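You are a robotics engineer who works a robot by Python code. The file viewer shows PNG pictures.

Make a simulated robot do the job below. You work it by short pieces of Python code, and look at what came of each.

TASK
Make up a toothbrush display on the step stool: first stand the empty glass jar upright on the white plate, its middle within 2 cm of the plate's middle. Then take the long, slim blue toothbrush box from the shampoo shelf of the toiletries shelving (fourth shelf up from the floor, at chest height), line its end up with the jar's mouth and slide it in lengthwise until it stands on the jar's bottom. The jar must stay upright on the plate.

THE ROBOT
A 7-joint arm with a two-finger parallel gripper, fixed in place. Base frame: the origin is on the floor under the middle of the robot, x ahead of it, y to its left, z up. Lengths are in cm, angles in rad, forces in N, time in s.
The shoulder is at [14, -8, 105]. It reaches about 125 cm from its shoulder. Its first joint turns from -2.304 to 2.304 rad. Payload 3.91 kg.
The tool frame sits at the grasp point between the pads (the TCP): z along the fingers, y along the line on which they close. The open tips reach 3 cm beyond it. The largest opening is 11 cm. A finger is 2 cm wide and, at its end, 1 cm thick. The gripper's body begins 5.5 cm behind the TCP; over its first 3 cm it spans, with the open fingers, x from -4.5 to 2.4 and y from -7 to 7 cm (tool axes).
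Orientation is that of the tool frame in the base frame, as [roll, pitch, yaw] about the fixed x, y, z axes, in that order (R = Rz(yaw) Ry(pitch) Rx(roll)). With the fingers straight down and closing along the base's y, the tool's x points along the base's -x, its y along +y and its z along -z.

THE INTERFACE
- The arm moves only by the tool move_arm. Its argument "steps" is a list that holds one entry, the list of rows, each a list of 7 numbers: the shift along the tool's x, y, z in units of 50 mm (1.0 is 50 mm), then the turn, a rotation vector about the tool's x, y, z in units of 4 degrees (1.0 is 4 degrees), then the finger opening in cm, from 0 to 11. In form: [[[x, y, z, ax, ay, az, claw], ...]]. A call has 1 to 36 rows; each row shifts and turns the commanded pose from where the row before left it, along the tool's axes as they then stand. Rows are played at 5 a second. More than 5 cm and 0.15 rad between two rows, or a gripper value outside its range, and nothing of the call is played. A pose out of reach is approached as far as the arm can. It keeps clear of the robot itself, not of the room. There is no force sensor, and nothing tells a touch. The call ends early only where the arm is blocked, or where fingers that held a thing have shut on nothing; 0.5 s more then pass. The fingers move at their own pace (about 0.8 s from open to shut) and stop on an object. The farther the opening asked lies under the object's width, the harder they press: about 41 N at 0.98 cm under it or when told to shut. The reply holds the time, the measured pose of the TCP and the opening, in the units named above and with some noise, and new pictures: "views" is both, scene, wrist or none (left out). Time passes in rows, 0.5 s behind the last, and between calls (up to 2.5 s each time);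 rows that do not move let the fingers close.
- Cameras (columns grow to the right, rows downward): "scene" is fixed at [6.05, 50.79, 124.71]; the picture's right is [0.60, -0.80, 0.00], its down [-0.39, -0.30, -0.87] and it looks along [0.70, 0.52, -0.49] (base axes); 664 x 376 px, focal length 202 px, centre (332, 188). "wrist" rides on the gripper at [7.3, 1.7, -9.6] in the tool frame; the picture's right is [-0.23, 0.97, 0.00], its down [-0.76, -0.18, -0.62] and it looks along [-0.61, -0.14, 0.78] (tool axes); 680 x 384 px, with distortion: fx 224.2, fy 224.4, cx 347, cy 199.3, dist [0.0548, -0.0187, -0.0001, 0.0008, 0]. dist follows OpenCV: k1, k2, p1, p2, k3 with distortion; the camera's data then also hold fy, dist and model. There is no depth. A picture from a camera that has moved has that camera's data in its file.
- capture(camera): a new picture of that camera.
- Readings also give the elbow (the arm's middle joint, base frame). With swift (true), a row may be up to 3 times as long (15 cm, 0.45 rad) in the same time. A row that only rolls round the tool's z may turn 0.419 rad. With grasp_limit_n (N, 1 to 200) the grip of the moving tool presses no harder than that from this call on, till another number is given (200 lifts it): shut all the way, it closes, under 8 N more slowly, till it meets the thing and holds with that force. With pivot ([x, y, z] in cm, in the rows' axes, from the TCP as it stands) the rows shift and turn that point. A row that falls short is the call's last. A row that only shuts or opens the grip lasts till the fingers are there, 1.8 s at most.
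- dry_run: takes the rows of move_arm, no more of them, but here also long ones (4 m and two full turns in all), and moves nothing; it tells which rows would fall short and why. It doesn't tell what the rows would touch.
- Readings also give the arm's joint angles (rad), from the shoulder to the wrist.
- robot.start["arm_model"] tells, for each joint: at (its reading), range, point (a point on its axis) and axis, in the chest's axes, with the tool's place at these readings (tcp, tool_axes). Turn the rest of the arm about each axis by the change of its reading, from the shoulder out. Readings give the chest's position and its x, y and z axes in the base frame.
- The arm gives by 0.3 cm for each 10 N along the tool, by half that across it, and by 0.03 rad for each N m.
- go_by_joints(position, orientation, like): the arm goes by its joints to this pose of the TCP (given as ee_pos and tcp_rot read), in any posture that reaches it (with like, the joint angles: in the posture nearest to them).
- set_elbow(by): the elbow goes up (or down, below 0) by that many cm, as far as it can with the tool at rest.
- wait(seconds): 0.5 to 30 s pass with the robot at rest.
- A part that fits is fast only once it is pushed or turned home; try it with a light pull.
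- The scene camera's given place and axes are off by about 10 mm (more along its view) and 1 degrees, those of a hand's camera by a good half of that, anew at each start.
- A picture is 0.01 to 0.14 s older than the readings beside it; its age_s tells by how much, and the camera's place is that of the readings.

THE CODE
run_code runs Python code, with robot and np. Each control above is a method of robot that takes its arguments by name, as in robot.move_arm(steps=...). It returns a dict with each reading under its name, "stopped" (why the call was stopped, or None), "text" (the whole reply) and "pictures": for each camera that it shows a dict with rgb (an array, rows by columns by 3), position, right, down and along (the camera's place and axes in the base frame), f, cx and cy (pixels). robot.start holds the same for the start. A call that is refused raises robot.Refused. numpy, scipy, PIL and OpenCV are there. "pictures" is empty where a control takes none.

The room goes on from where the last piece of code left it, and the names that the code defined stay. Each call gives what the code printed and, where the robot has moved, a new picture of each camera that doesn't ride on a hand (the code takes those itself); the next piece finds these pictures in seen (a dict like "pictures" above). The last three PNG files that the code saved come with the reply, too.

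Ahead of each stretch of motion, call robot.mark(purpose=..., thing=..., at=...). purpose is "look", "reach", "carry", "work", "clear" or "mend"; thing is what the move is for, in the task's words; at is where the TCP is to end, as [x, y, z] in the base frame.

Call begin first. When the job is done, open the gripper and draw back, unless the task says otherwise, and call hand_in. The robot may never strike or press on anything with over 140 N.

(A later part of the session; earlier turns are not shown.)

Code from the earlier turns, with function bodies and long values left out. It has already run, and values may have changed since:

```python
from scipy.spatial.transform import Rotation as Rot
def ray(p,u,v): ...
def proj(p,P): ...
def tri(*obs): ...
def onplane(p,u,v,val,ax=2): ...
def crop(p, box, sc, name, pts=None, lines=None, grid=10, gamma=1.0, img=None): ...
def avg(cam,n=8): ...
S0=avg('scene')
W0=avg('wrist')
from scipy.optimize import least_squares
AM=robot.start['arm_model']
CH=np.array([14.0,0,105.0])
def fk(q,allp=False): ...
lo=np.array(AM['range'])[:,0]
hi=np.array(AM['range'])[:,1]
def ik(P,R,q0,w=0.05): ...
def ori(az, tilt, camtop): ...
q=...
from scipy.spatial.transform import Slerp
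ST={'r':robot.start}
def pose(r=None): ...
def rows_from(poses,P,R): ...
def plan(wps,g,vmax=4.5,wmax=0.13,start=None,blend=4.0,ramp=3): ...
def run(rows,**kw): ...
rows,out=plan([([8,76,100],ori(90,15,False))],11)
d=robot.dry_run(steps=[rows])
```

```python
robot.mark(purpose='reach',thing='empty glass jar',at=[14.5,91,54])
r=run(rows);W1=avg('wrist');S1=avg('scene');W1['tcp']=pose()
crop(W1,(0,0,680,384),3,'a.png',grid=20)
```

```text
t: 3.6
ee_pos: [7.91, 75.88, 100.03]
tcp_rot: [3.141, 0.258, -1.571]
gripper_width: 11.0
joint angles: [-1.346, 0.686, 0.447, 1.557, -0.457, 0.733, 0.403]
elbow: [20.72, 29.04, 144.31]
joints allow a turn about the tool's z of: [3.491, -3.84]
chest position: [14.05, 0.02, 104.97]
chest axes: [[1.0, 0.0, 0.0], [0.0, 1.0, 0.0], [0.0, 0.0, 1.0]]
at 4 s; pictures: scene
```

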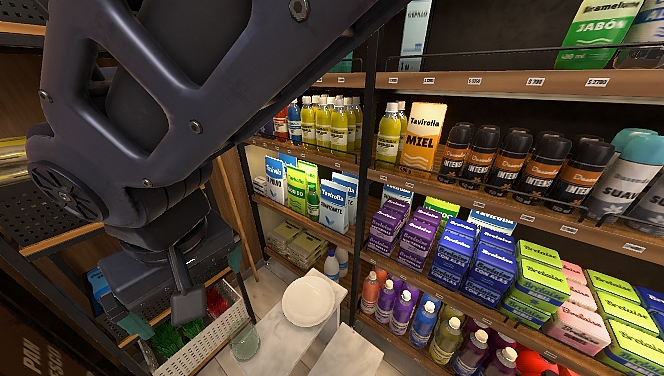

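View /workdir/runs/start0/a.png

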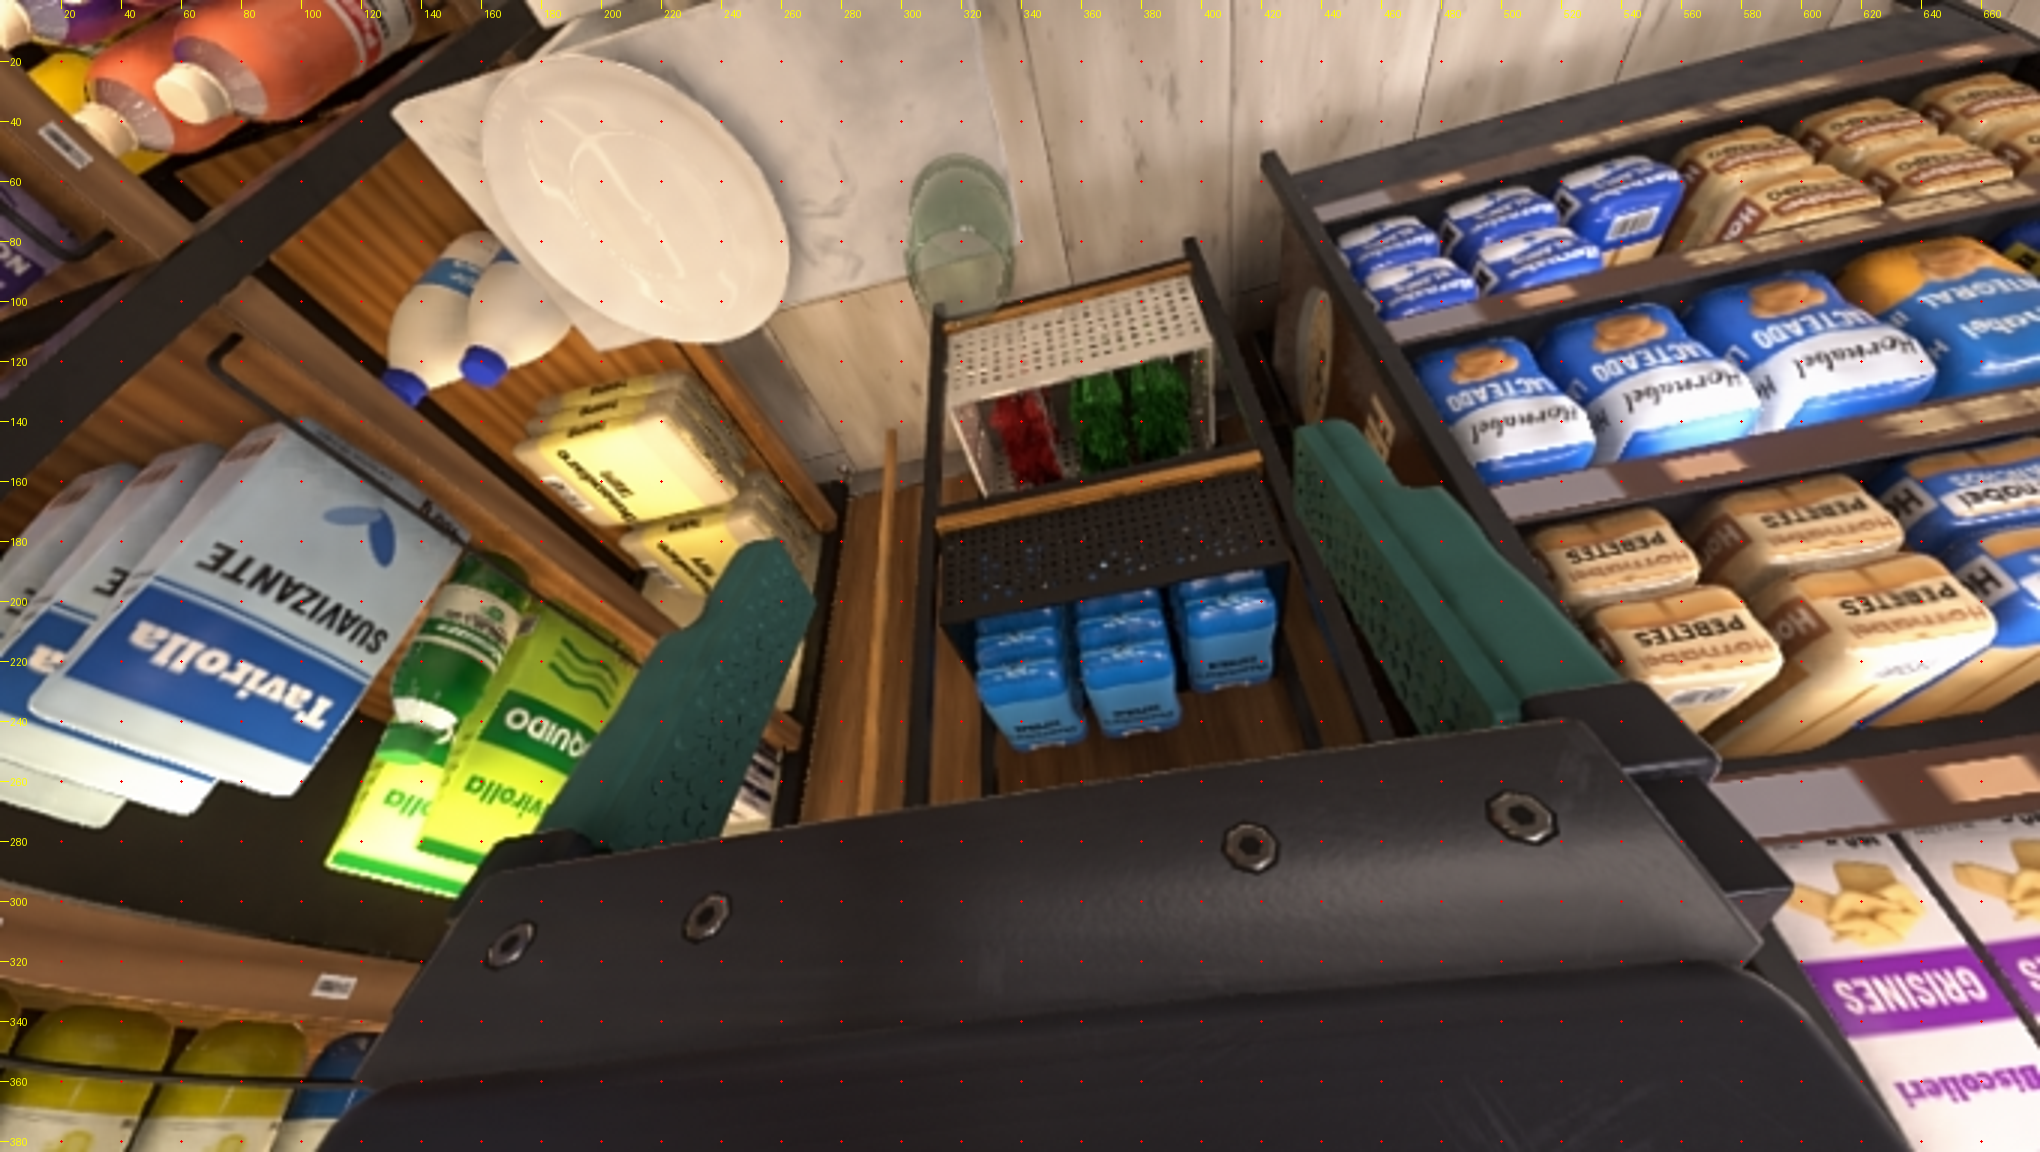

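```python
crop(W1,(280,35,370,125),12,'a.png')
crop(W1,(120,0,300,130),8,'b.png')
crop(S0,(215,305,275,372),16,'c.png')
print(tri((S0,347.3,290),(W0,414.3,161.5),(W1,130,35)))
print(tri((S0,313,267.3),(W1,198,116)))
print(tri((S0,229,352),(W0,458,69),(W1,339.5,79.5)))
```

```text
(array([46.49, 73.92, 54.42]), [0.48, 0.69, 0.32])
(array([47.54, 91.92, 53.35]), [0.02, 0.02])
(array([10.55, 95.01, 46.62]), [0.6, 0.67, 0.5])
at 4 s; pictures: a.png, b.png, c.png
```

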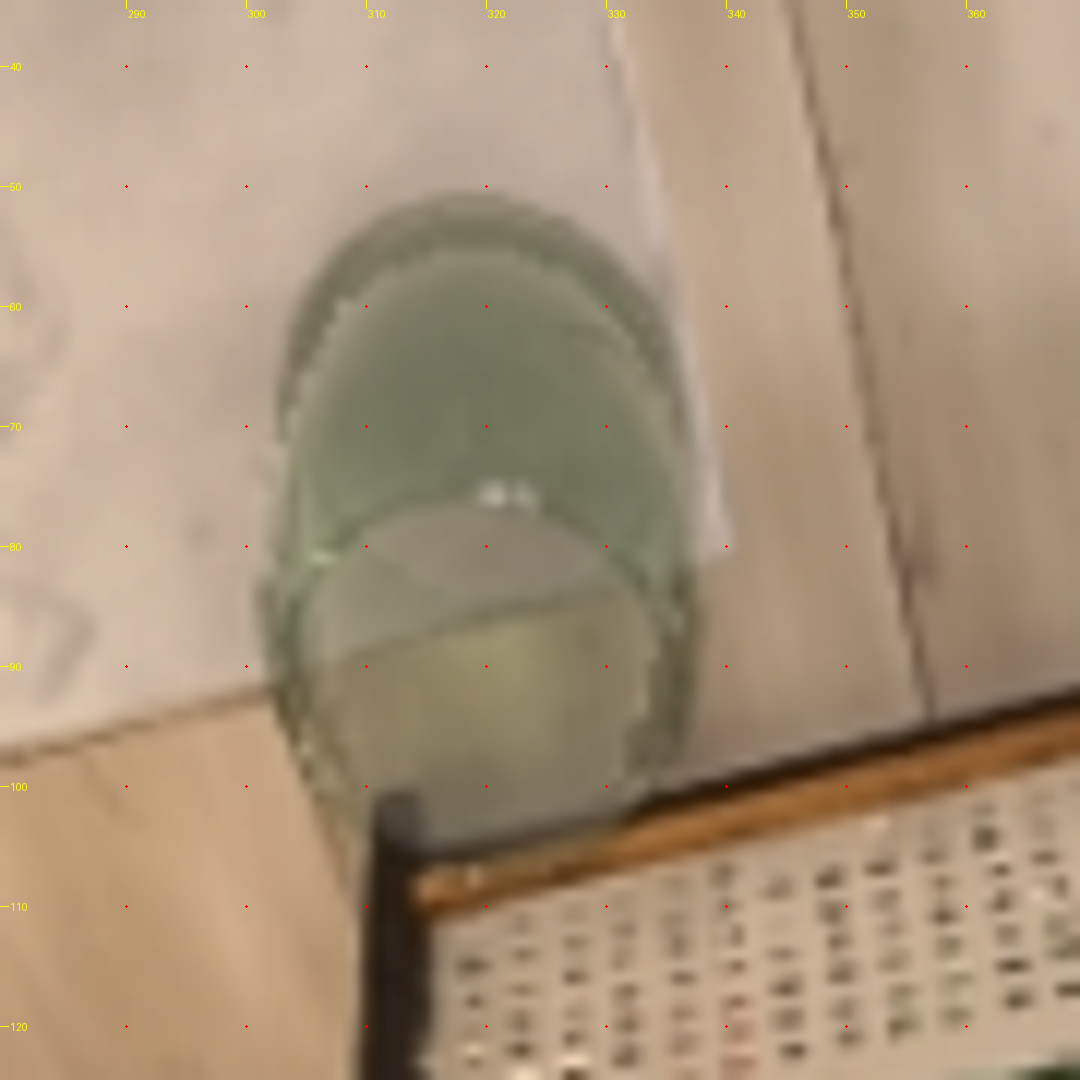

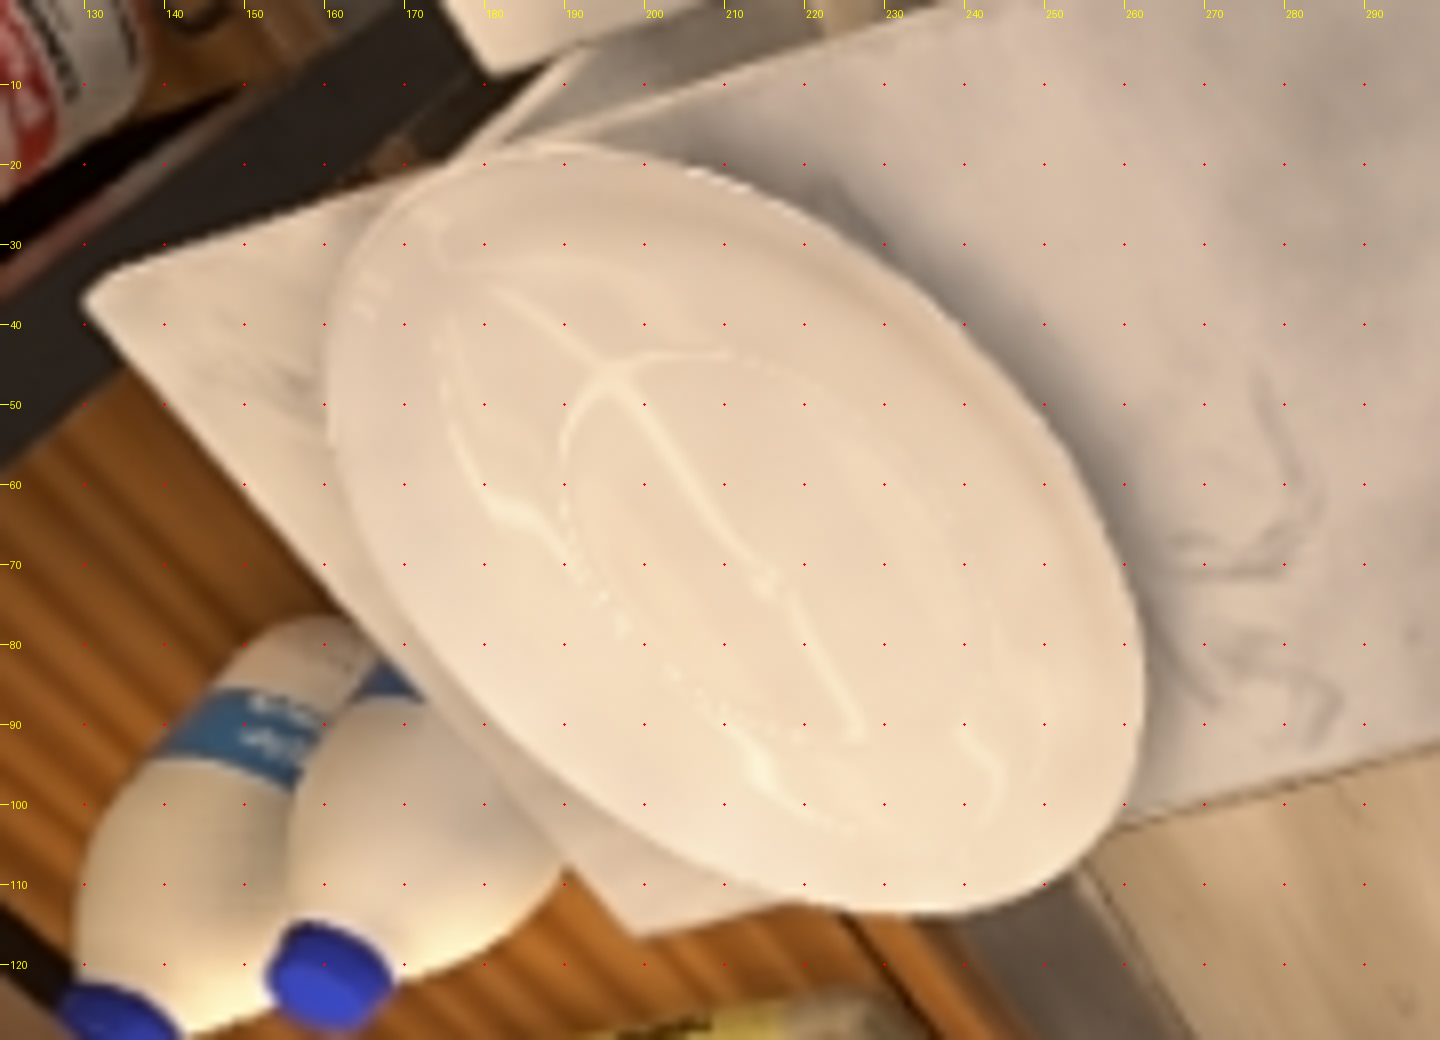

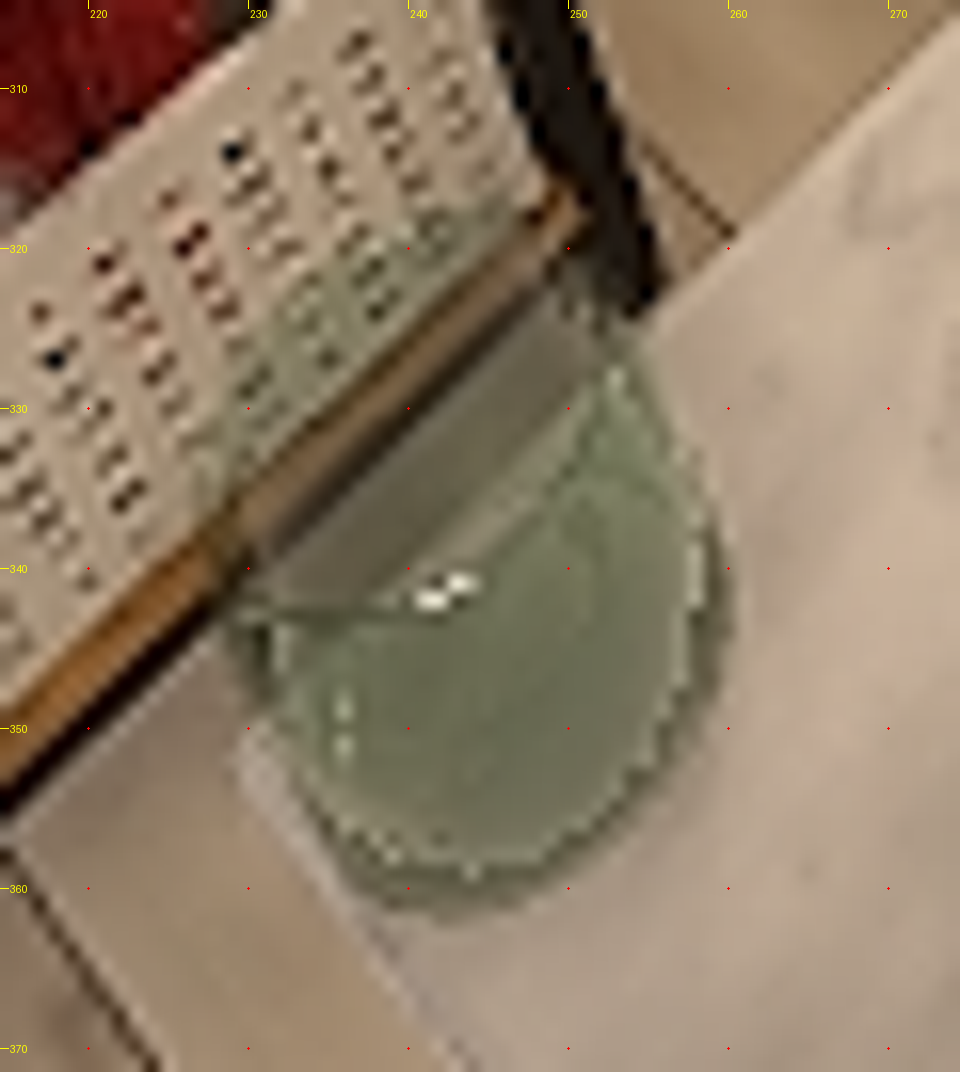

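```python
PICS={'S':S0,'W0':W0,'W1':W1}
OBS={
'st1':{'S':(347.3,290),'W0':(414.3,161.5),'W1':(129.6,37)},
'st2':{'S':(313,267.3),'W1':(199,116.7)},
'st3':{'S':(229,351.5),'W0':(458,69.5),'W1':(340,80.5)},
'lo1':{'S':(342,321.3),'W0':(408.5,140.5),'W1':(181,9)},
'lo2':{'S':(383.6,353),'W0':(376,147.5)},
'cf':{'S':(267,263.5),'W0':(516.5,114.5),'W1':(281,156)},
'rf':{'S':(254,324),'W0':(476,76),'W1':(312.5,100.5)},
'bf':{'S':(257,281),'W0':(509,96.5),'W1':(296.5,143)},
'oc':{'S':(372.3,275),'W0':(408,179.7),'W1':(64,30.5)},
'bc':{'S':(331,253),'W1':(160.5,121.3)},
'r1':{'S':(231.5,265),'W0':(527,97),'W1':(312,174)},
'r2':{'S':(119.5,345),'W1':(420,152)},
'r3':{'S':(203,187),'W0':(614,136)},
't3L':{'S':(337.3,164.5),'W1':(110.5,328.3)},
}
for i,(a,b) in enumerate(zip([(383,177.5),(409,184.5),(478.5,204),(527,217.5),(568.5,229),(633.5,247.5)],[(432,243.7),(411.7,246.6),(371,252.3),(350.3,255.3),(335.7,257.5),(317,260.3)])):OBS['t3%d'%i]={'S':a,'W0':b}
for i,(a,b) in enumerate(zip([(372.8,260.8),(402.6,276.8),(438.8,295.5),(486.4,320.6),(550,354)],[(410.3,189.5),(387.7,193.6),(365.5,197.6),(342.7,201.8),(318.5,206.2)])):OBS['t2%d'%i]={'S':a,'W0':b}
OBS['t20']['W1']=(21,47.7)
def adj(p,d):
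    q=dict(p);M=np.c_[p['right'],p['down'],p['along']]
    q['position']=p['position']+M@d[:3];M=M@Rot.from_rotvec(np.radians(d[3:6])).as_matrix()
    q['right'],q['down'],q['along']=M.T;return q
CAL={'S':np.zeros(6),'W':np.zeros(6)}
def bundle(verbose=True):
    names=list(OBS);wk=[k for k in PICS if k[0]=='W']
    X0=np.array([tri(*[(adj(PICS[k],CAL[k[0]]),*uv) for k,uv in OBS[n].items()])[0] for n in names])
    def unpack(x):
        C={'S':adj(PICS['S'],x[:6])}
        for i,k in enumerate(wk):C[k]=adj(PICS[k],x[6:12]+x[12+6*i:18+6*i])
        return C,dict(zip(names,x[12+6*len(wk):].reshape(-1,3)))
    def f(x):
        C,X=unpack(x);r=[x[:6]/np.array([.7,.7,1.2,.7,.7,.7]),x[6:12]/np.array([.4,.4,.6,.4,.4,.4]),x[12:12+6*len(wk)]/np.tile([.06]*3+[.08]*3,len(wk))]
        for k in C:
            ns=[n for n in names if k in OBS[n]]
            if ns:r.append(((proj(C[k],[X[n] for n in ns])-np.array([OBS[n][k] for n in ns]))/.6).ravel())
        for grp,ax,sg in GROUPS:
            v=np.array([X[n][ax] for n in names if n.startswith(grp)]);r.append((v-v.mean())/sg)
        r.append([X['rf'][2]/.7,X['bf'][2]/.7])
        return np.concatenate(r)
    s=least_squares(f,np.r_[CAL['S'],CAL['W'],np.zeros(6*len(wk)),X0.ravel()],loss='soft_l1',f_scale=2)
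    C,X=unpack(s.x);CAL['S']=s.x[:6];CAL['W']=s.x[6:12]
    sd=np.sqrt(np.diag(np.linalg.inv(s.jac.T@s.jac)))
    print('S',s.x[:6].round(2),sd[:6].round(2),'\nW',s.x[6:12].round(2),sd[6:12].round(2),s.cost)
    if verbose:
        for n,e in zip(names,sd[12+6*len(wk):].reshape(-1,3)):print(n,X[n].round(2),e.round(2),{k:round(float(np.linalg.norm(proj(C[k],X[n])[0]-uv)),1) for k,uv in OBS[n].items()})
    return C,X
GROUPS=[('st',2,.15),('lo',2,.15),('t3',2,.2),('t2',2,.2),(('t2','t3'),0,.3)]
C,X=bundle()
```

```text
S [ 0.49 -0.14 -1.95  0.52  0.28  0.16] [0.36 0.44 0.38 0.19 0.3  0.19] 
W [-0.2  -0.61 -0.63 -0.78  0.29  0.19] [0.29 0.4  0.4  0.16 0.25 0.21] 150.56764065545158
st1 [50.91 75.32 48.76] [0.66 0.45 0.93] {'S': 0.4, 'W0': 0.4, 'W1': 0.0}
st2 [50.94 94.41 48.75] [0.68 0.6  0.93] {'S': 0.2, 'W1': 0.1}
st3 [10.51 94.32 48.75] [0.27 0.45 0.92] {'S': 0.4, 'W0': 0.2, 'W1': 0.6}
lo1 [50.83 77.32 23.41] [1.12 0.56 2.1 ] {'S': 0.1, 'W0': 0.0, 'W1': 0.1}
lo2 [50.77 56.22 23.41] [1.08 0.5  2.11] {'S': 0.2, 'W0': 0.4}
cf [ 62.49 155.45  -2.41] [1.57 2.32 3.04] {'S': 0.4, 'W0': 0.1, 'W1': 0.4}
rf [2.9770e+01 1.2402e+02 4.0000e-02] [0.44 0.59 0.68] {'S': 0.3, 'W0': 0.2, 'W1': 0.2}
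bf [4.7770e+01 1.4649e+02 4.0000e-02] [0.58 0.78 0.68] {'S': 0.2, 'W0': 0.3, 'W1': 0.1}
oc [66.45 71.65 44.33] [1.22 0.54 1.37] {'S': 0.7, 'W0': 1.0, 'W1': 0.1}
bc [66.74 95.72 43.44] [1.7  1.04 1.91] {'S': 0.1, 'W1': 0.0}
r1 [ 29.24 125.19  48.81] [0.53 0.91 1.11] {'S': 0.8, 'W0': 0.0, 'W1': 0.6}
r2 [ -8.53 117.7   56.11] [0.75 2.92 2.97] {'S': 0.2, 'W1': 0.2}
r3 [ 29.31 126.16  90.5 ] [0.52 0.77 0.76] {'S': 1.0, 'W0': 0.9}
t3L [ 60.26 104.48  97.96] [0.63 0.79 0.52] {'S': 34.9, 'W1': 0.9}
t30 [60.34 70.39 98.02] [0.55 0.49 0.57] {'S': 0.1, 'W0': 0.1}
t31 [60.37 62.26 98.05] [0.56 0.47 0.57] {'S': 0.2, 'W0': 0.2}
t32 [60.36 45.06 98.03] [0.56 0.46 0.57] {'S': 0.1, 'W0': 0.1}
t33 [60.36 35.86 98.03] [0.56 0.48 0.57] {'S': 0.0, 'W0': 0.1}
t34 [60.37 29.27 98.04] [0.56 0.51 0.57] {'S': 0.1, 'W0': 0.1}
t35 [60.34 20.72 98.  ] [0.57 0.55 0.57] {'S': 0.1, 'W0': 0.1}
t20 [60.33 69.93 60.74] [0.56 0.48 0.69] {'S': 0.4, 'W0': 0.1, 'W1': 0.2}
t21 [60.34 57.75 60.76] [0.55 0.49 0.73] {'S': 0.1, 'W0': 0.2}
t22 [60.38 45.36 60.78] [0.56 0.49 0.73] {'S': 0.2, 'W0': 0.2}
t23 [60.36 31.97 60.77] [0.57 0.52 0.73] {'S': 0.1, 'W0': 0.3}
t24 [60.36 17.79 60.77] [0.58 0.58 0.73] {'S': 0.0, 'W0': 0.0}
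at 4 s; pictures: none, as the robot has not moved
```

```python
del OBS['t3L']
GROUPS+=[(('r1','r2'),2,.5)]
C,X=bundle()
def circ(c,r,n=60):
    a=np.linspace(0,2*np.pi,n);return np.c_[c[0]+r*np.cos(a),c[1]+r*np.sin(a),np.full(n,c[2])]
def fitcirc(obs,x0,fixz=None):
    rs=[ray(C[k],*uv) for k in obs for uv in obs[k]]
    def f(x):
        z=x[2] if fixz is None else fixz
        return [np.linalg.norm((o+d*(z-o[2])/d[2])[:2]-x[:2])-x[3] for o,d in rs]+([x[2]-fixz] if fixz else [])
    s=least_squares(f,x0);return s.x.round(2),np.abs(s.fun).max().round(2)
PL={'S':[(281.3,302),(305,326.5),(334.5,297),(310,275.2),(290,321),(290,283.5),(325,319.5),(328,282.5)],
    'W1':[(160.3,45),(190,17.3),(230,33),(250,51.3),(262.6,85),(255,106.5),(235,113.5),(200,103.5),(170,74.5),(170,23.5)],
    'W0':[(414,140),(440,116.3),(456.3,131),(430,155.3),(420,126)]}
print('plate',fitcirc(PL,[38,85,50,10]))
JT={'S':[(226.6,336),(235,343.2),(245,339.5),(251,331),(250,320),(243,317),(233,322)],'W1':[(320,75.3),(310,78.2),(302.5,90),(307,103),(320,109),(332,103),(336.5,91),(330,79.5)],'W0':[(466.3,86),(454,98.5),(462,94.5)]}
print('jar top',fitcirc(JT,[15,90,60,4]))
JB={'S':[(242,362),(251,359),(257.5,351.5),(260.2,342),(237,360)],'W1':[(319,50.6),(310,53.3),(304,61),(328,53.3),(334,60)],'W0':[(438.3,86),(442,77),(450,72.6)]}
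print('jar bot',fitcirc(JB,[15,90,50,4],X['st1'][2]))
```

```text
S [ 0.8  -0.19 -1.56  0.32  0.02  0.27] [0.39 0.42 0.36 0.19 0.3  0.19] 
W [ 0.07 -0.48 -0.32 -0.63  0.26  0.1 ] [0.28 0.37 0.38 0.15 0.25 0.21] 15.239261515145854
st1 [50.83 75.54 48.59] [0.65 0.44 0.89] {'S': 0.3, 'W0': 0.6, 'W1': 0.2}
st2 [50.8  94.62 48.58] [0.67 0.58 0.9 ] {'S': 0.5, 'W1': 0.2}
st3 [10.43 94.45 48.59] [0.27 0.44 0.89] {'S': 0.2, 'W0': 0.0, 'W1': 0.2}
lo1 [50.48 77.39 23.71] [1.07 0.54 2.  ] {'S': 0.2, 'W0': 0.1, 'W1': 0.2}
lo2 [50.42 56.38 23.7 ] [1.02 0.49 2.01] {'S': 0.2, 'W0': 0.4}
cf [ 61.76 154.88  -1.81] [1.51 2.25 2.96] {'S': 0.1, 'W0': 0.1, 'W1': 0.2}
rf [2.9470e+01 1.2396e+02 9.0000e-02] [0.43 0.59 0.68] {'S': 0.5, 'W0': 0.2, 'W1': 0.4}
bf [4.7380e+01 1.4635e+02 8.0000e-02] [0.57 0.77 0.68] {'S': 0.4, 'W0': 0.3, 'W1': 0.3}
oc [66.21 71.83 44.36] [1.19 0.52 1.33] {'S': 0.5, 'W0': 1.1, 'W1': 0.1}
bc [66.41 95.83 43.49] [1.61 0.98 1.81] {'S': 0.2, 'W1': 0.1}
r1 [ 28.79 124.63  49.43] [0.51 0.88 1.08] {'S': 0.6, 'W0': 0.2, 'W1': 0.8}
r2 [-10.03 123.99  49.71] [0.4  1.21 1.28] {'S': 0.6, 'W1': 1.4}
r3 [ 29.35 126.22  90.29] [0.52 0.76 0.73] {'S': 0.9, 'W0': 0.8}
t30 [60.51 70.55 97.67] [0.66 0.49 0.59] {'S': 0.1, 'W0': 0.0}
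t31 [60.53 62.42 97.71] [0.66 0.46 0.59] {'S': 0.1, 'W0': 0.1}
t32 [60.52 45.25 97.69] [0.67 0.45 0.59] {'S': 0.0, 'W0': 0.0}
t33 [60.53 36.08 97.7 ] [0.67 0.48 0.59] {'S': 0.0, 'W0': 0.1}
t34 [60.54 29.51 97.71] [0.67 0.51 0.59] {'S': 0.0, 'W0': 0.1}
t35 [60.52 21.01 97.67] [0.67 0.56 0.59] {'S': 0.1, 'W0': 0.2}
t20 [60.52 70.2  60.36] [0.66 0.47 0.73] {'S': 0.1, 'W0': 0.3, 'W1': 0.0}
t21 [60.48 57.95 60.35] [0.64 0.49 0.78] {'S': 0.1, 'W0': 0.2}
t22 [60.53 45.56 60.37] [0.64 0.48 0.78] {'S': 0.1, 'W0': 0.2}
t23 [60.53 32.18 60.37] [0.65 0.51 0.78] {'S': 0.1, 'W0': 0.3}
t24 [60.55 18.02 60.37] [0.65 0.57 0.78] {'S': 0.1, 'W0': 0.1}
plate (array([37.64, 85.07, 50.88, 10.12]), np.float64(0.17))
jar top (array([14.33, 90.08, 60.54,  3.49]), np.float64(0.25))
jar bot (array([14.6 , 90.71, 48.59,  3.92]), np.float64(0.17))
at 4 s; pictures: none, as the robot has not moved
```

```python
RJ=ori(90,15,False);PJ=np.array([14.5,90.5,56.0])
CMD=out[-1][:2]
rows,out=plan([(PJ-13*RJ[:,2],RJ)],11)
r=run(rows);W2=avg('wrist');S2=avg('scene');W2['tcp']=pose();print(out[-1][0])
crop(W2,(0,0,680,384),3,'a.png',grid=20)
crop(W2,(270,20,420,190),7,'b.png')
```

```text
t: 6.1
ee_pos: [14.4, 87.23, 68.54]
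tcp_rot: [3.141, 0.266, -1.571]
gripper_width: 11.0
joint angles: [-1.391, 1.216, 0.326, 1.18, -0.546, 0.555, 0.333]
elbow: [21.97, 43.71, 120.27]
joints allow a turn about the tool's z of: [3.491, -3.665]
chest position: [14.05, 0.02, 104.97]
chest axes: [[1.0, 0.0, 0.0], [0.0, 1.0, -0.0001], [0.0, 0.0001, 1.0]]
[14.5        87.13535241 68.55703574]
at 6 s; pictures: scene, b.png
```

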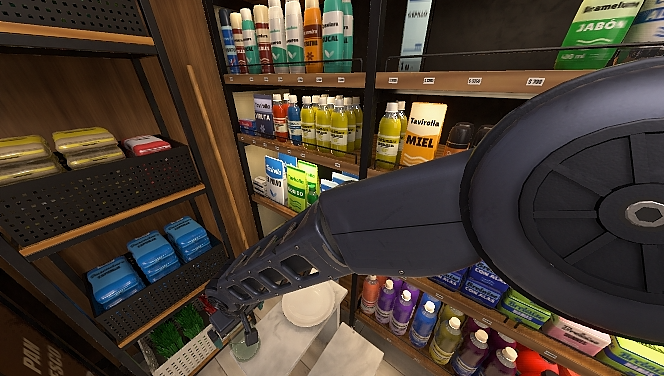

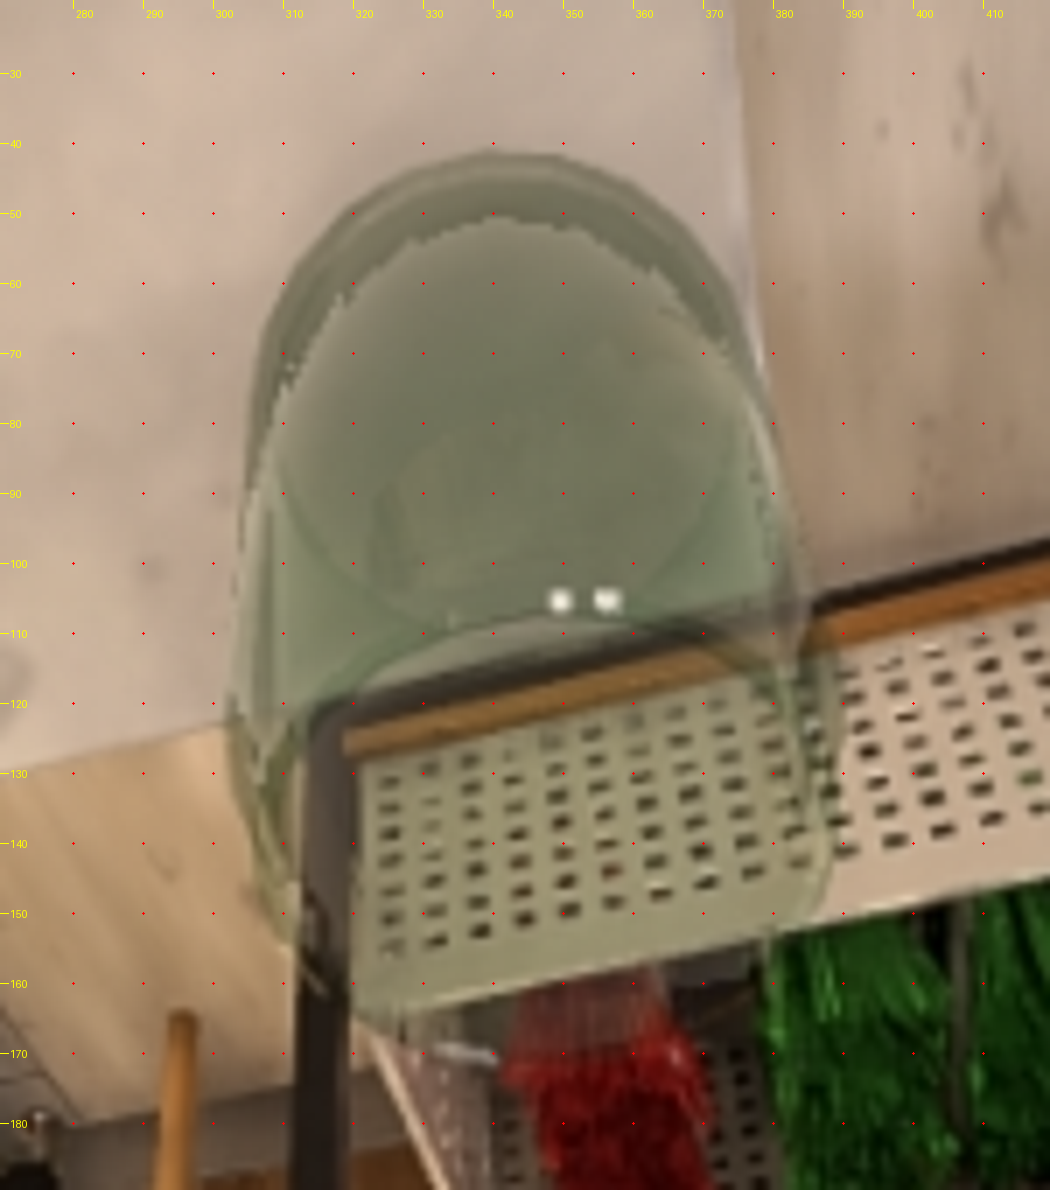

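```python
crop(W2,(0,0,680,384),3,'a.png',grid=20)
crop(W2,(50,40,310,210),7,'b.png')
a=W2['rgb'].astype(float);g=(a[...,1]+5)/(a[...,0]+5);g=np.clip((g-.8)/.35,0,1)
crop(W2,(280,30,410,190),8,'c.png',img=np.dstack([g*255]*3).astype(np.uint8))
```

```text
at 6 s; pictures: b.png, c.png
```

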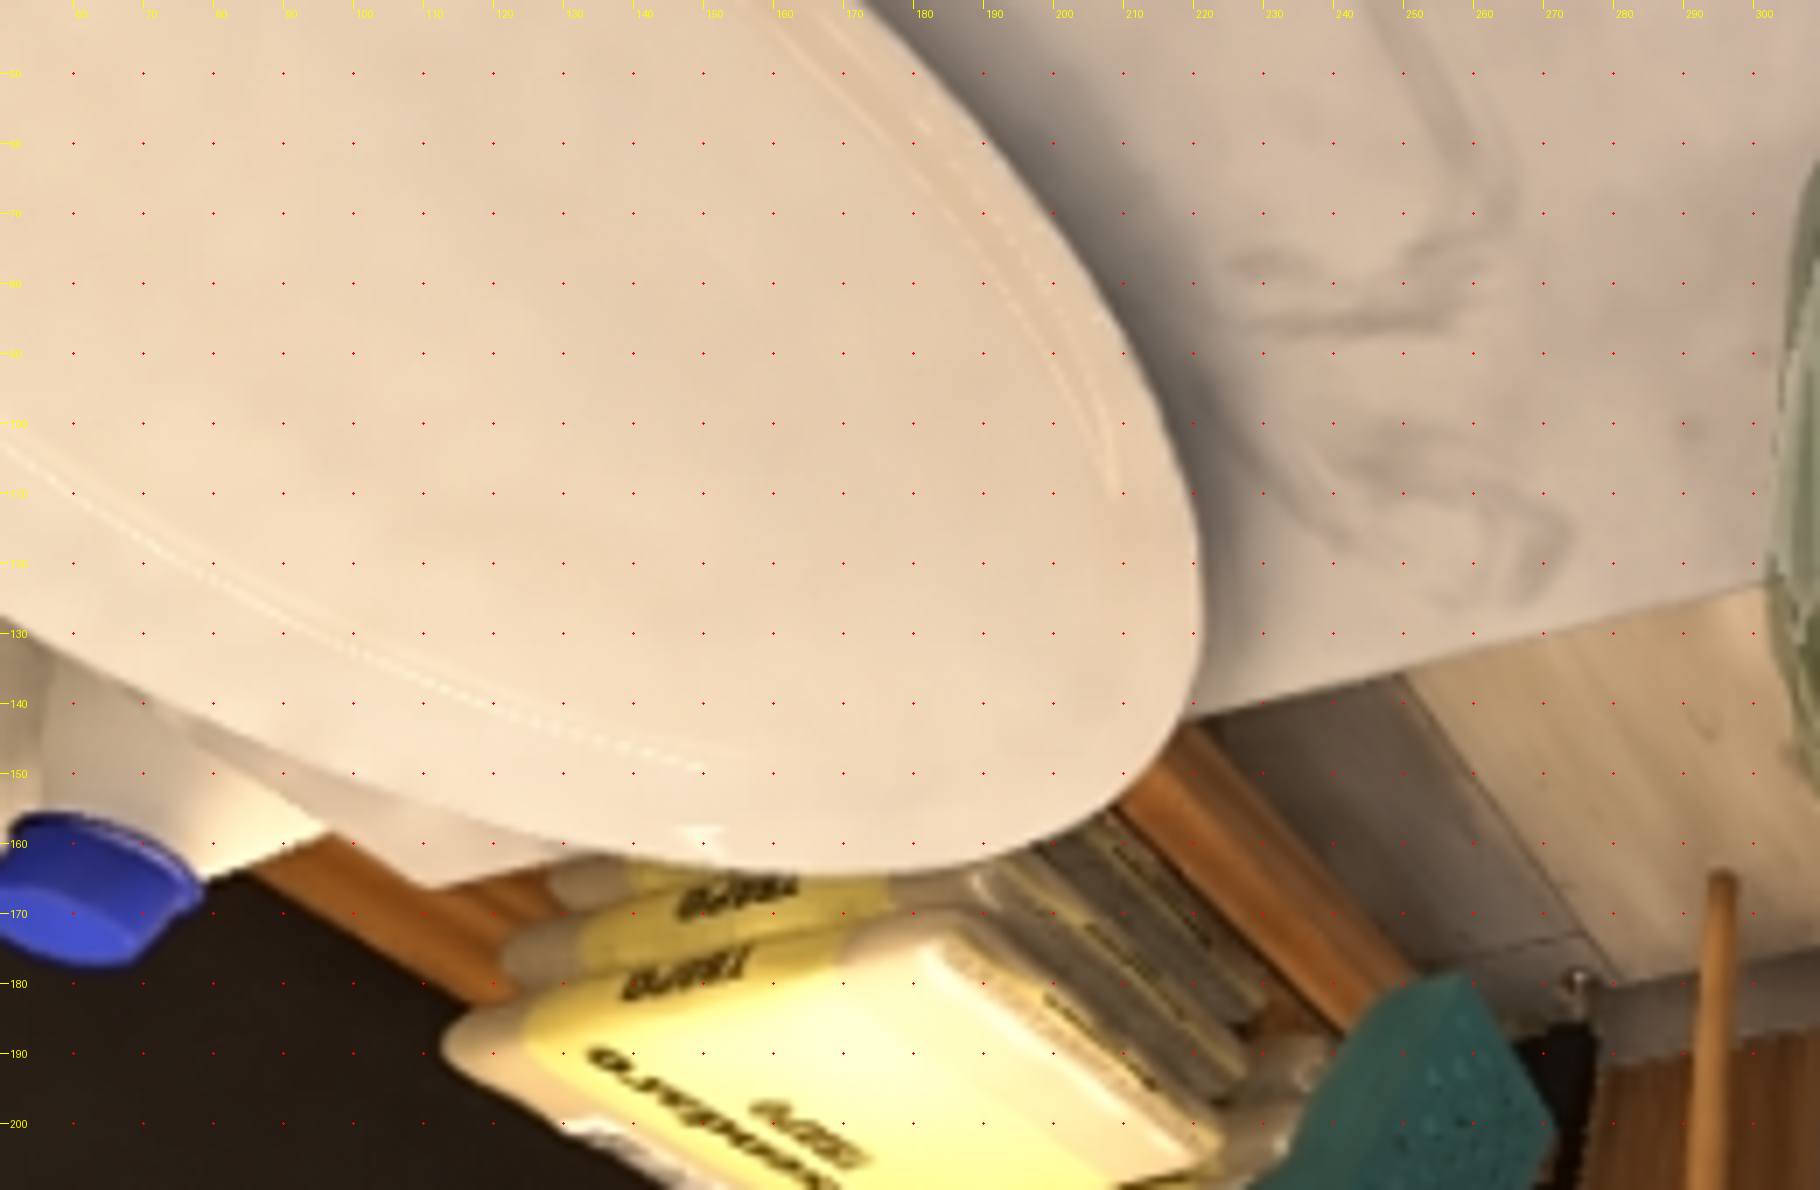

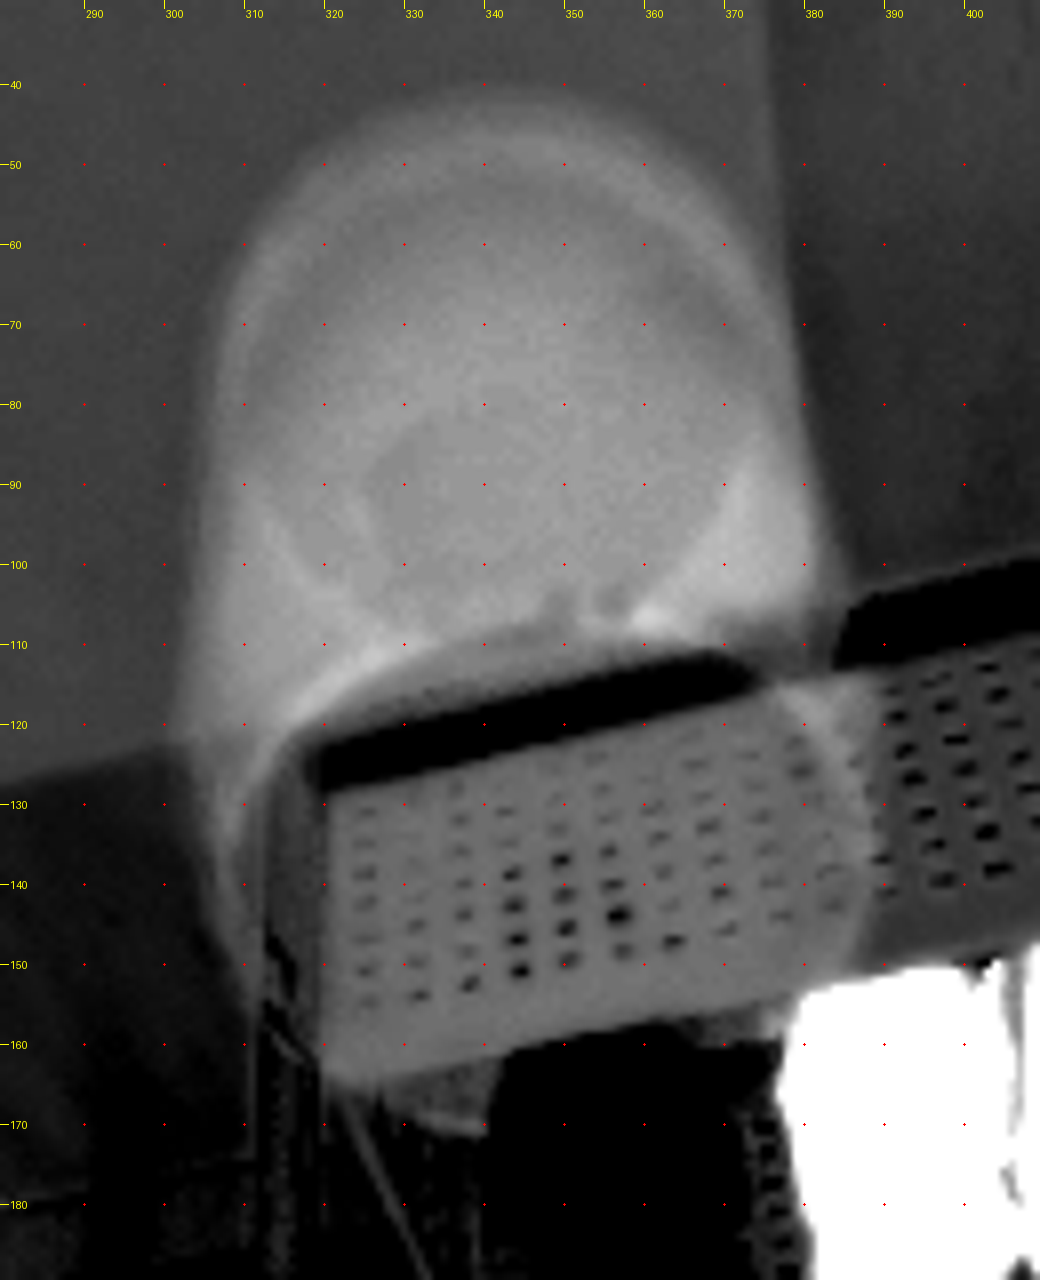

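```python
PICS['W2']=W2
OBS['st2']['W2']=(111,166.8);OBS['st3']['W2']=(380.5,106.5)
OBS['st4']={'W1':(296.1,78.8),'W2':(291.3,100.9)}
OBS['st5']={'W1':(286.5,87),'W2':(272.5,116)}
OBS['cf']['W2']=(275,180);OBS['bf']['W2']=(295.7,164.5)
OBS['bc']['W2']=(63,166.5)
del OBS['st3']['W2']
C,X=bundle()
PL['W2']=[(173.5,40),(190,57.5),(200,70.5),(210,87.7),(220,115),(221.5,130),(217,145),(200,158.3),(170,164.3),(130,161),(80,143),(52,129)]
print('plate',fitcirc(PL,[38,85,50,10]))
JT['W2']=[(350,106.7),(330,110.3),(320,115.5),(308,137),(314,158),(380,117.5),(388,138),(385,151),(370,110.5)]
print('jar top',fitcirc(JT,[15,90,60,4]))
JB['W2']=[(342,41),(330,43),(320,48.7),(310,60),(360,45),(370,54),(375,63)]
print('jar bot',fitcirc(JB,[15,90,50,4],X['st1'][2]),fitcirc(JB,[15,90,50,4]))
# side silhouettes
def sil(k,l,r):
    o=C[k]['position'];al=np.mean([np.arctan2(*ray(C[k],*q)[1][[1,0]]) for q in l]);ar=np.mean([np.arctan2(*ray(C[k],*q)[1][[1,0]]) for q in r]);return o,(al+ar)/2,abs(al-ar)/2
o,a,h=sil('W2',[(305.3,80),(303.5,100),(301.8,120)],[(379.7,80),(384.3,100),(388.5,115)])
d=(90.5-o[1])/np.sin(a);print(o,o[0]+d*np.cos(a),d*np.sin(h))
P,R=pose()
L=[P+np.array([[1,s*5.5,-5],[1,s*5.5,3],[-1,s*5.5,3],[-1,s*5.5,-5]])@R.T for s in (-1,1)]+[P+np.array([[1,s*5.5,3],[1,s*6.5,3]])@R.T for s in (-1,1)]+[P+np.array([[2.4,-7,-5.5],[2.4,0,-5.5],[2.4,7,-5.5]])@R.T]
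jt=fitcirc(JT,[15,90,60,4])[0];jb=fitcirc(JB,[15,90,50,4],X['st1'][2])[0]
crop(C['W2'],(160,20,560,320),4,'a.png',lines=L+[circ(jt,jt[3]),circ(jb,jb[3])],grid=20)
```

```text
S [ 0.67 -0.24 -1.64  0.35  0.02  0.24] [0.36 0.42 0.36 0.18 0.28 0.18] 
W [ 0.11 -0.49 -0.35 -0.66  0.27  0.08] [0.25 0.37 0.37 0.13 0.22 0.2 ] 17.12181826171029
st1 [50.17 75.44 49.53] [0.4  0.4  0.58] {'S': 0.1, 'W0': 0.7, 'W1': 0.2}
st2 [50.18 94.25 49.57] [0.46 0.43 0.55] {'S': 0.6, 'W1': 0.4, 'W2': 0.2}
st3 [10.28 94.07 49.52] [0.23 0.31 0.58] {'S': 0.2, 'W0': 0.3, 'W1': 0.4}
lo1 [50.33 77.42 24.04] [1.04 0.5  1.97] {'S': 0.2, 'W0': 0.1, 'W1': 0.2}
lo2 [50.26 56.45 24.03] [0.99 0.46 1.97] {'S': 0.2, 'W0': 0.4}
cf [ 61.19 154.03  -0.47] [0.99 1.5  1.74] {'S': 0.1, 'W0': 0.2, 'W1': 0.3, 'W2': 0.3}
rf [ 29.44 124.03   0.13] [0.41 0.55 0.68] {'S': 0.6, 'W0': 0.3, 'W1': 0.4}
bf [4.7290e+01 1.4645e+02 3.0000e-02] [0.51 0.72 0.66] {'S': 0.4, 'W0': 0.3, 'W1': 0.5, 'W2': 0.4}
oc [66.08 71.89 44.55] [1.15 0.47 1.29] {'S': 0.5, 'W0': 1.0, 'W1': 0.0}
bc [66.6  96.08 43.33] [0.58 0.5  0.6 ] {'S': 0.2, 'W1': 0.3, 'W2': 0.2}
r1 [ 28.67 124.52  49.67] [0.49 0.85 1.06] {'S': 0.6, 'W0': 0.2, 'W1': 0.9}
r2 [-10.08 123.87  49.95] [0.38 1.2  1.26] {'S': 0.6, 'W1': 1.3}
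r3 [ 29.16 126.05  90.51] [0.49 0.73 0.72] {'S': 0.9, 'W0': 0.8}
t30 [60.36 70.61 97.8 ] [0.63 0.46 0.57] {'S': 0.1, 'W0': 0.0}
t31 [60.39 62.5  97.84] [0.63 0.44 0.57] {'S': 0.1, 'W0': 0.1}
t32 [60.39 45.34 97.82] [0.63 0.43 0.57] {'S': 0.0, 'W0': 0.1}
t33 [60.39 36.18 97.83] [0.63 0.46 0.57] {'S': 0.0, 'W0': 0.1}
t34 [60.41 29.62 97.84] [0.63 0.49 0.58] {'S': 0.0, 'W0': 0.1}
t35 [60.39 21.12 97.8 ] [0.63 0.54 0.58] {'S': 0.1, 'W0': 0.2}
t20 [60.38 70.25 60.53] [0.63 0.44 0.71] {'S': 0.2, 'W0': 0.3, 'W1': 0.0}
t21 [60.35 58.03 60.53] [0.6  0.46 0.76] {'S': 0.1, 'W0': 0.2}
t22 [60.41 45.65 60.55] [0.61 0.46 0.76] {'S': 0.1, 'W0': 0.2}
t23 [60.4  32.29 60.54] [0.61 0.48 0.76] {'S': 0.1, 'W0': 0.2}
t24 [60.42 18.14 60.55] [0.62 0.55 0.76] {'S': 0.1, 'W0': 0.1}
st4 [20.71 91.01 49.53] [0.26 0.34 0.58] {'W1': 0.2, 'W2': 0.1}
st5 [23.84 92.3  49.53] [0.28 0.35 0.58] {'W1': 0.1, 'W2': 0.0}
plate (array([37.13, 84.77, 51.87,  9.99]), np.float64(0.21))
jar top (array([14.26, 90.16, 60.47,  3.52]), np.float64(0.22))
jar bot (array([14.34, 90.36, 49.53,  3.95]), np.float64(0.28)) (array([14.2 , 89.86, 51.04,  3.98]), np.float64(0.16))
[12.45302967 77.14298547 75.77662857] 14.305312272209521 4.11510510113152
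at 6 s; pictures: a.png
```

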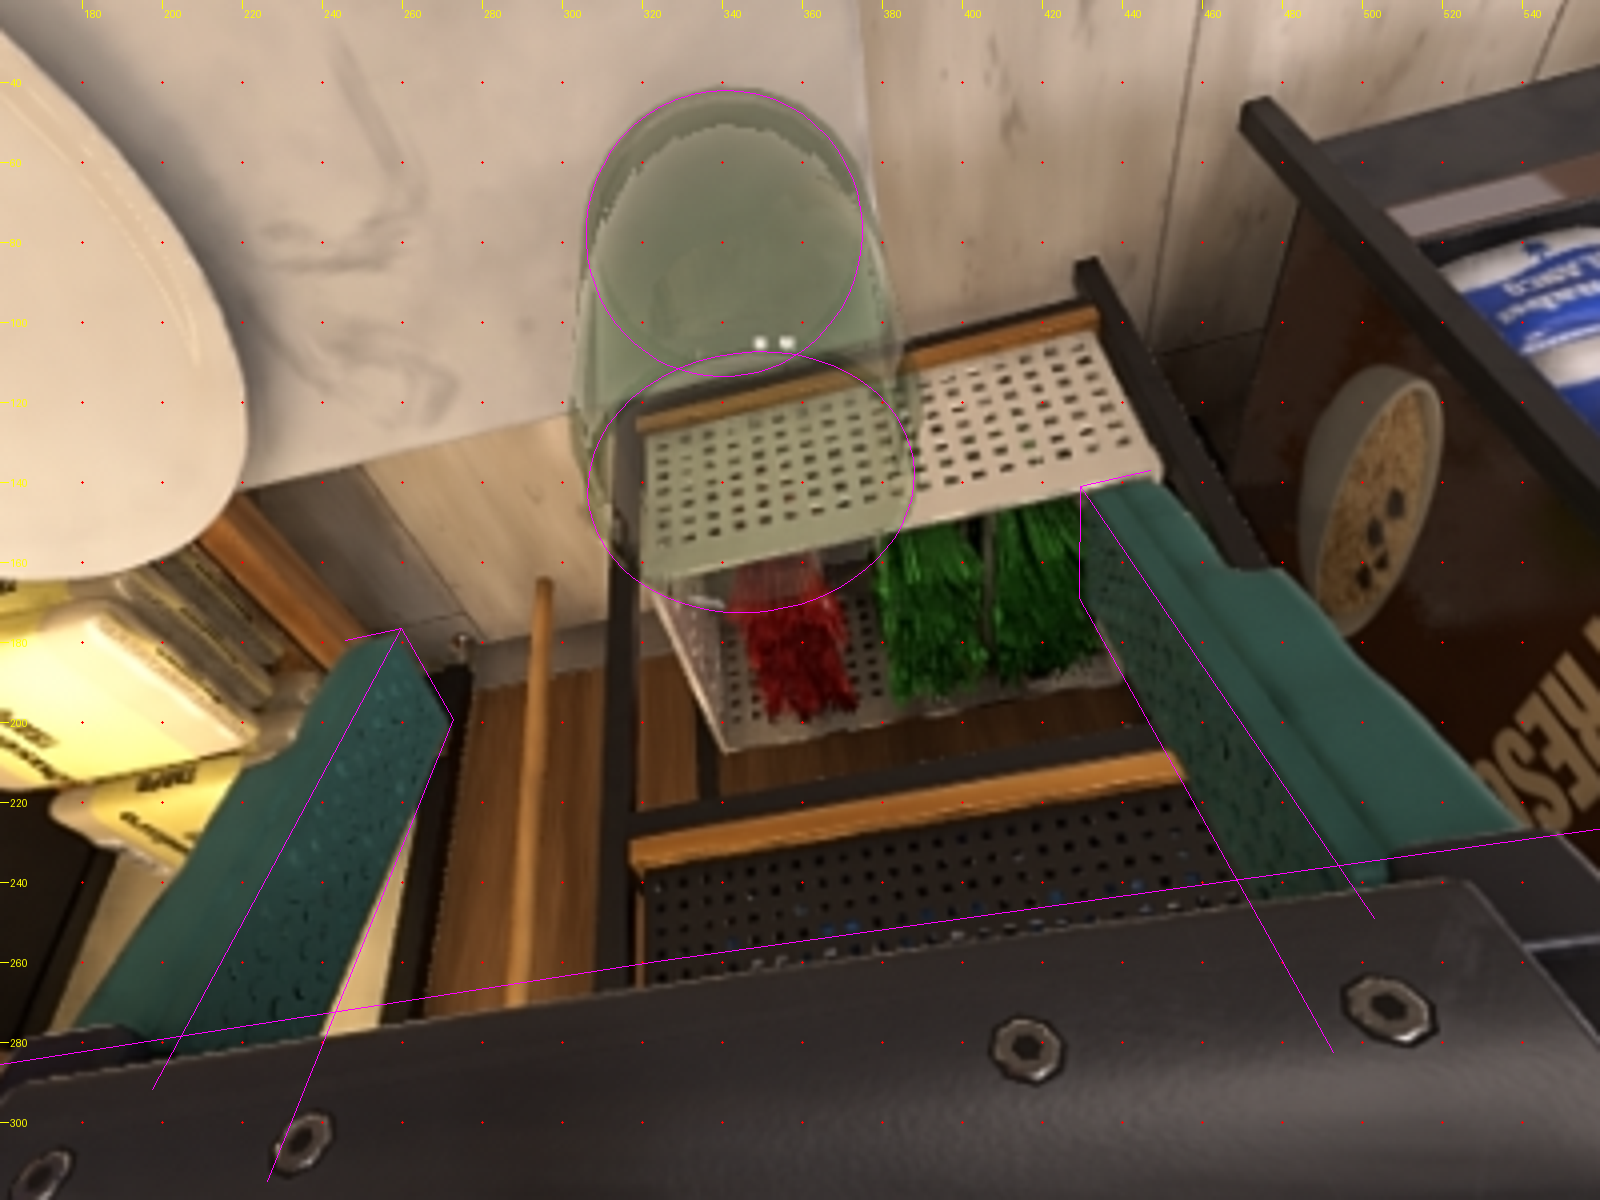

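```python
PJ=np.array([14.25,89.8,57.2])
rows,out=plan([(PJ,RJ)],11,vmax=3.0,ramp=2)
rows+= [[0,0,0,0,0,0,11],[0,0,0,0,0,0,0]]
r=run(rows,grasp_limit_n=25);W3=avg('wrist');S3=avg('scene');W3['tcp']=pose();print(out[-1][0])
crop(adj(W3,CAL['W']),(0,0,680,384),3,'a.png',grid=20,lines=[circ(jt,jt[3]),circ([14.25,90,50],4)])
```

```text
t: 9.8
ee_pos: [14.34, 90.07, 57.1]
tcp_rot: [3.141, 0.262, -1.573]
gripper_width: 7.78
joint angles: [-1.422, 1.438, 0.323, 0.937, -0.541, 0.567, 0.284]
elbow: [20.4, 45.72, 107.71]
joints allow a turn about the tool's z of: [3.316, -3.491]
chest position: [14.05, 0.02, 104.97]
chest axes: [[1.0, 0.0, 0.0], [0.0, 1.0, -0.0001], [0.0, 0.0001, 1.0]]
[14.25 89.8  57.2 ]
at 10 s; pictures: scene
```

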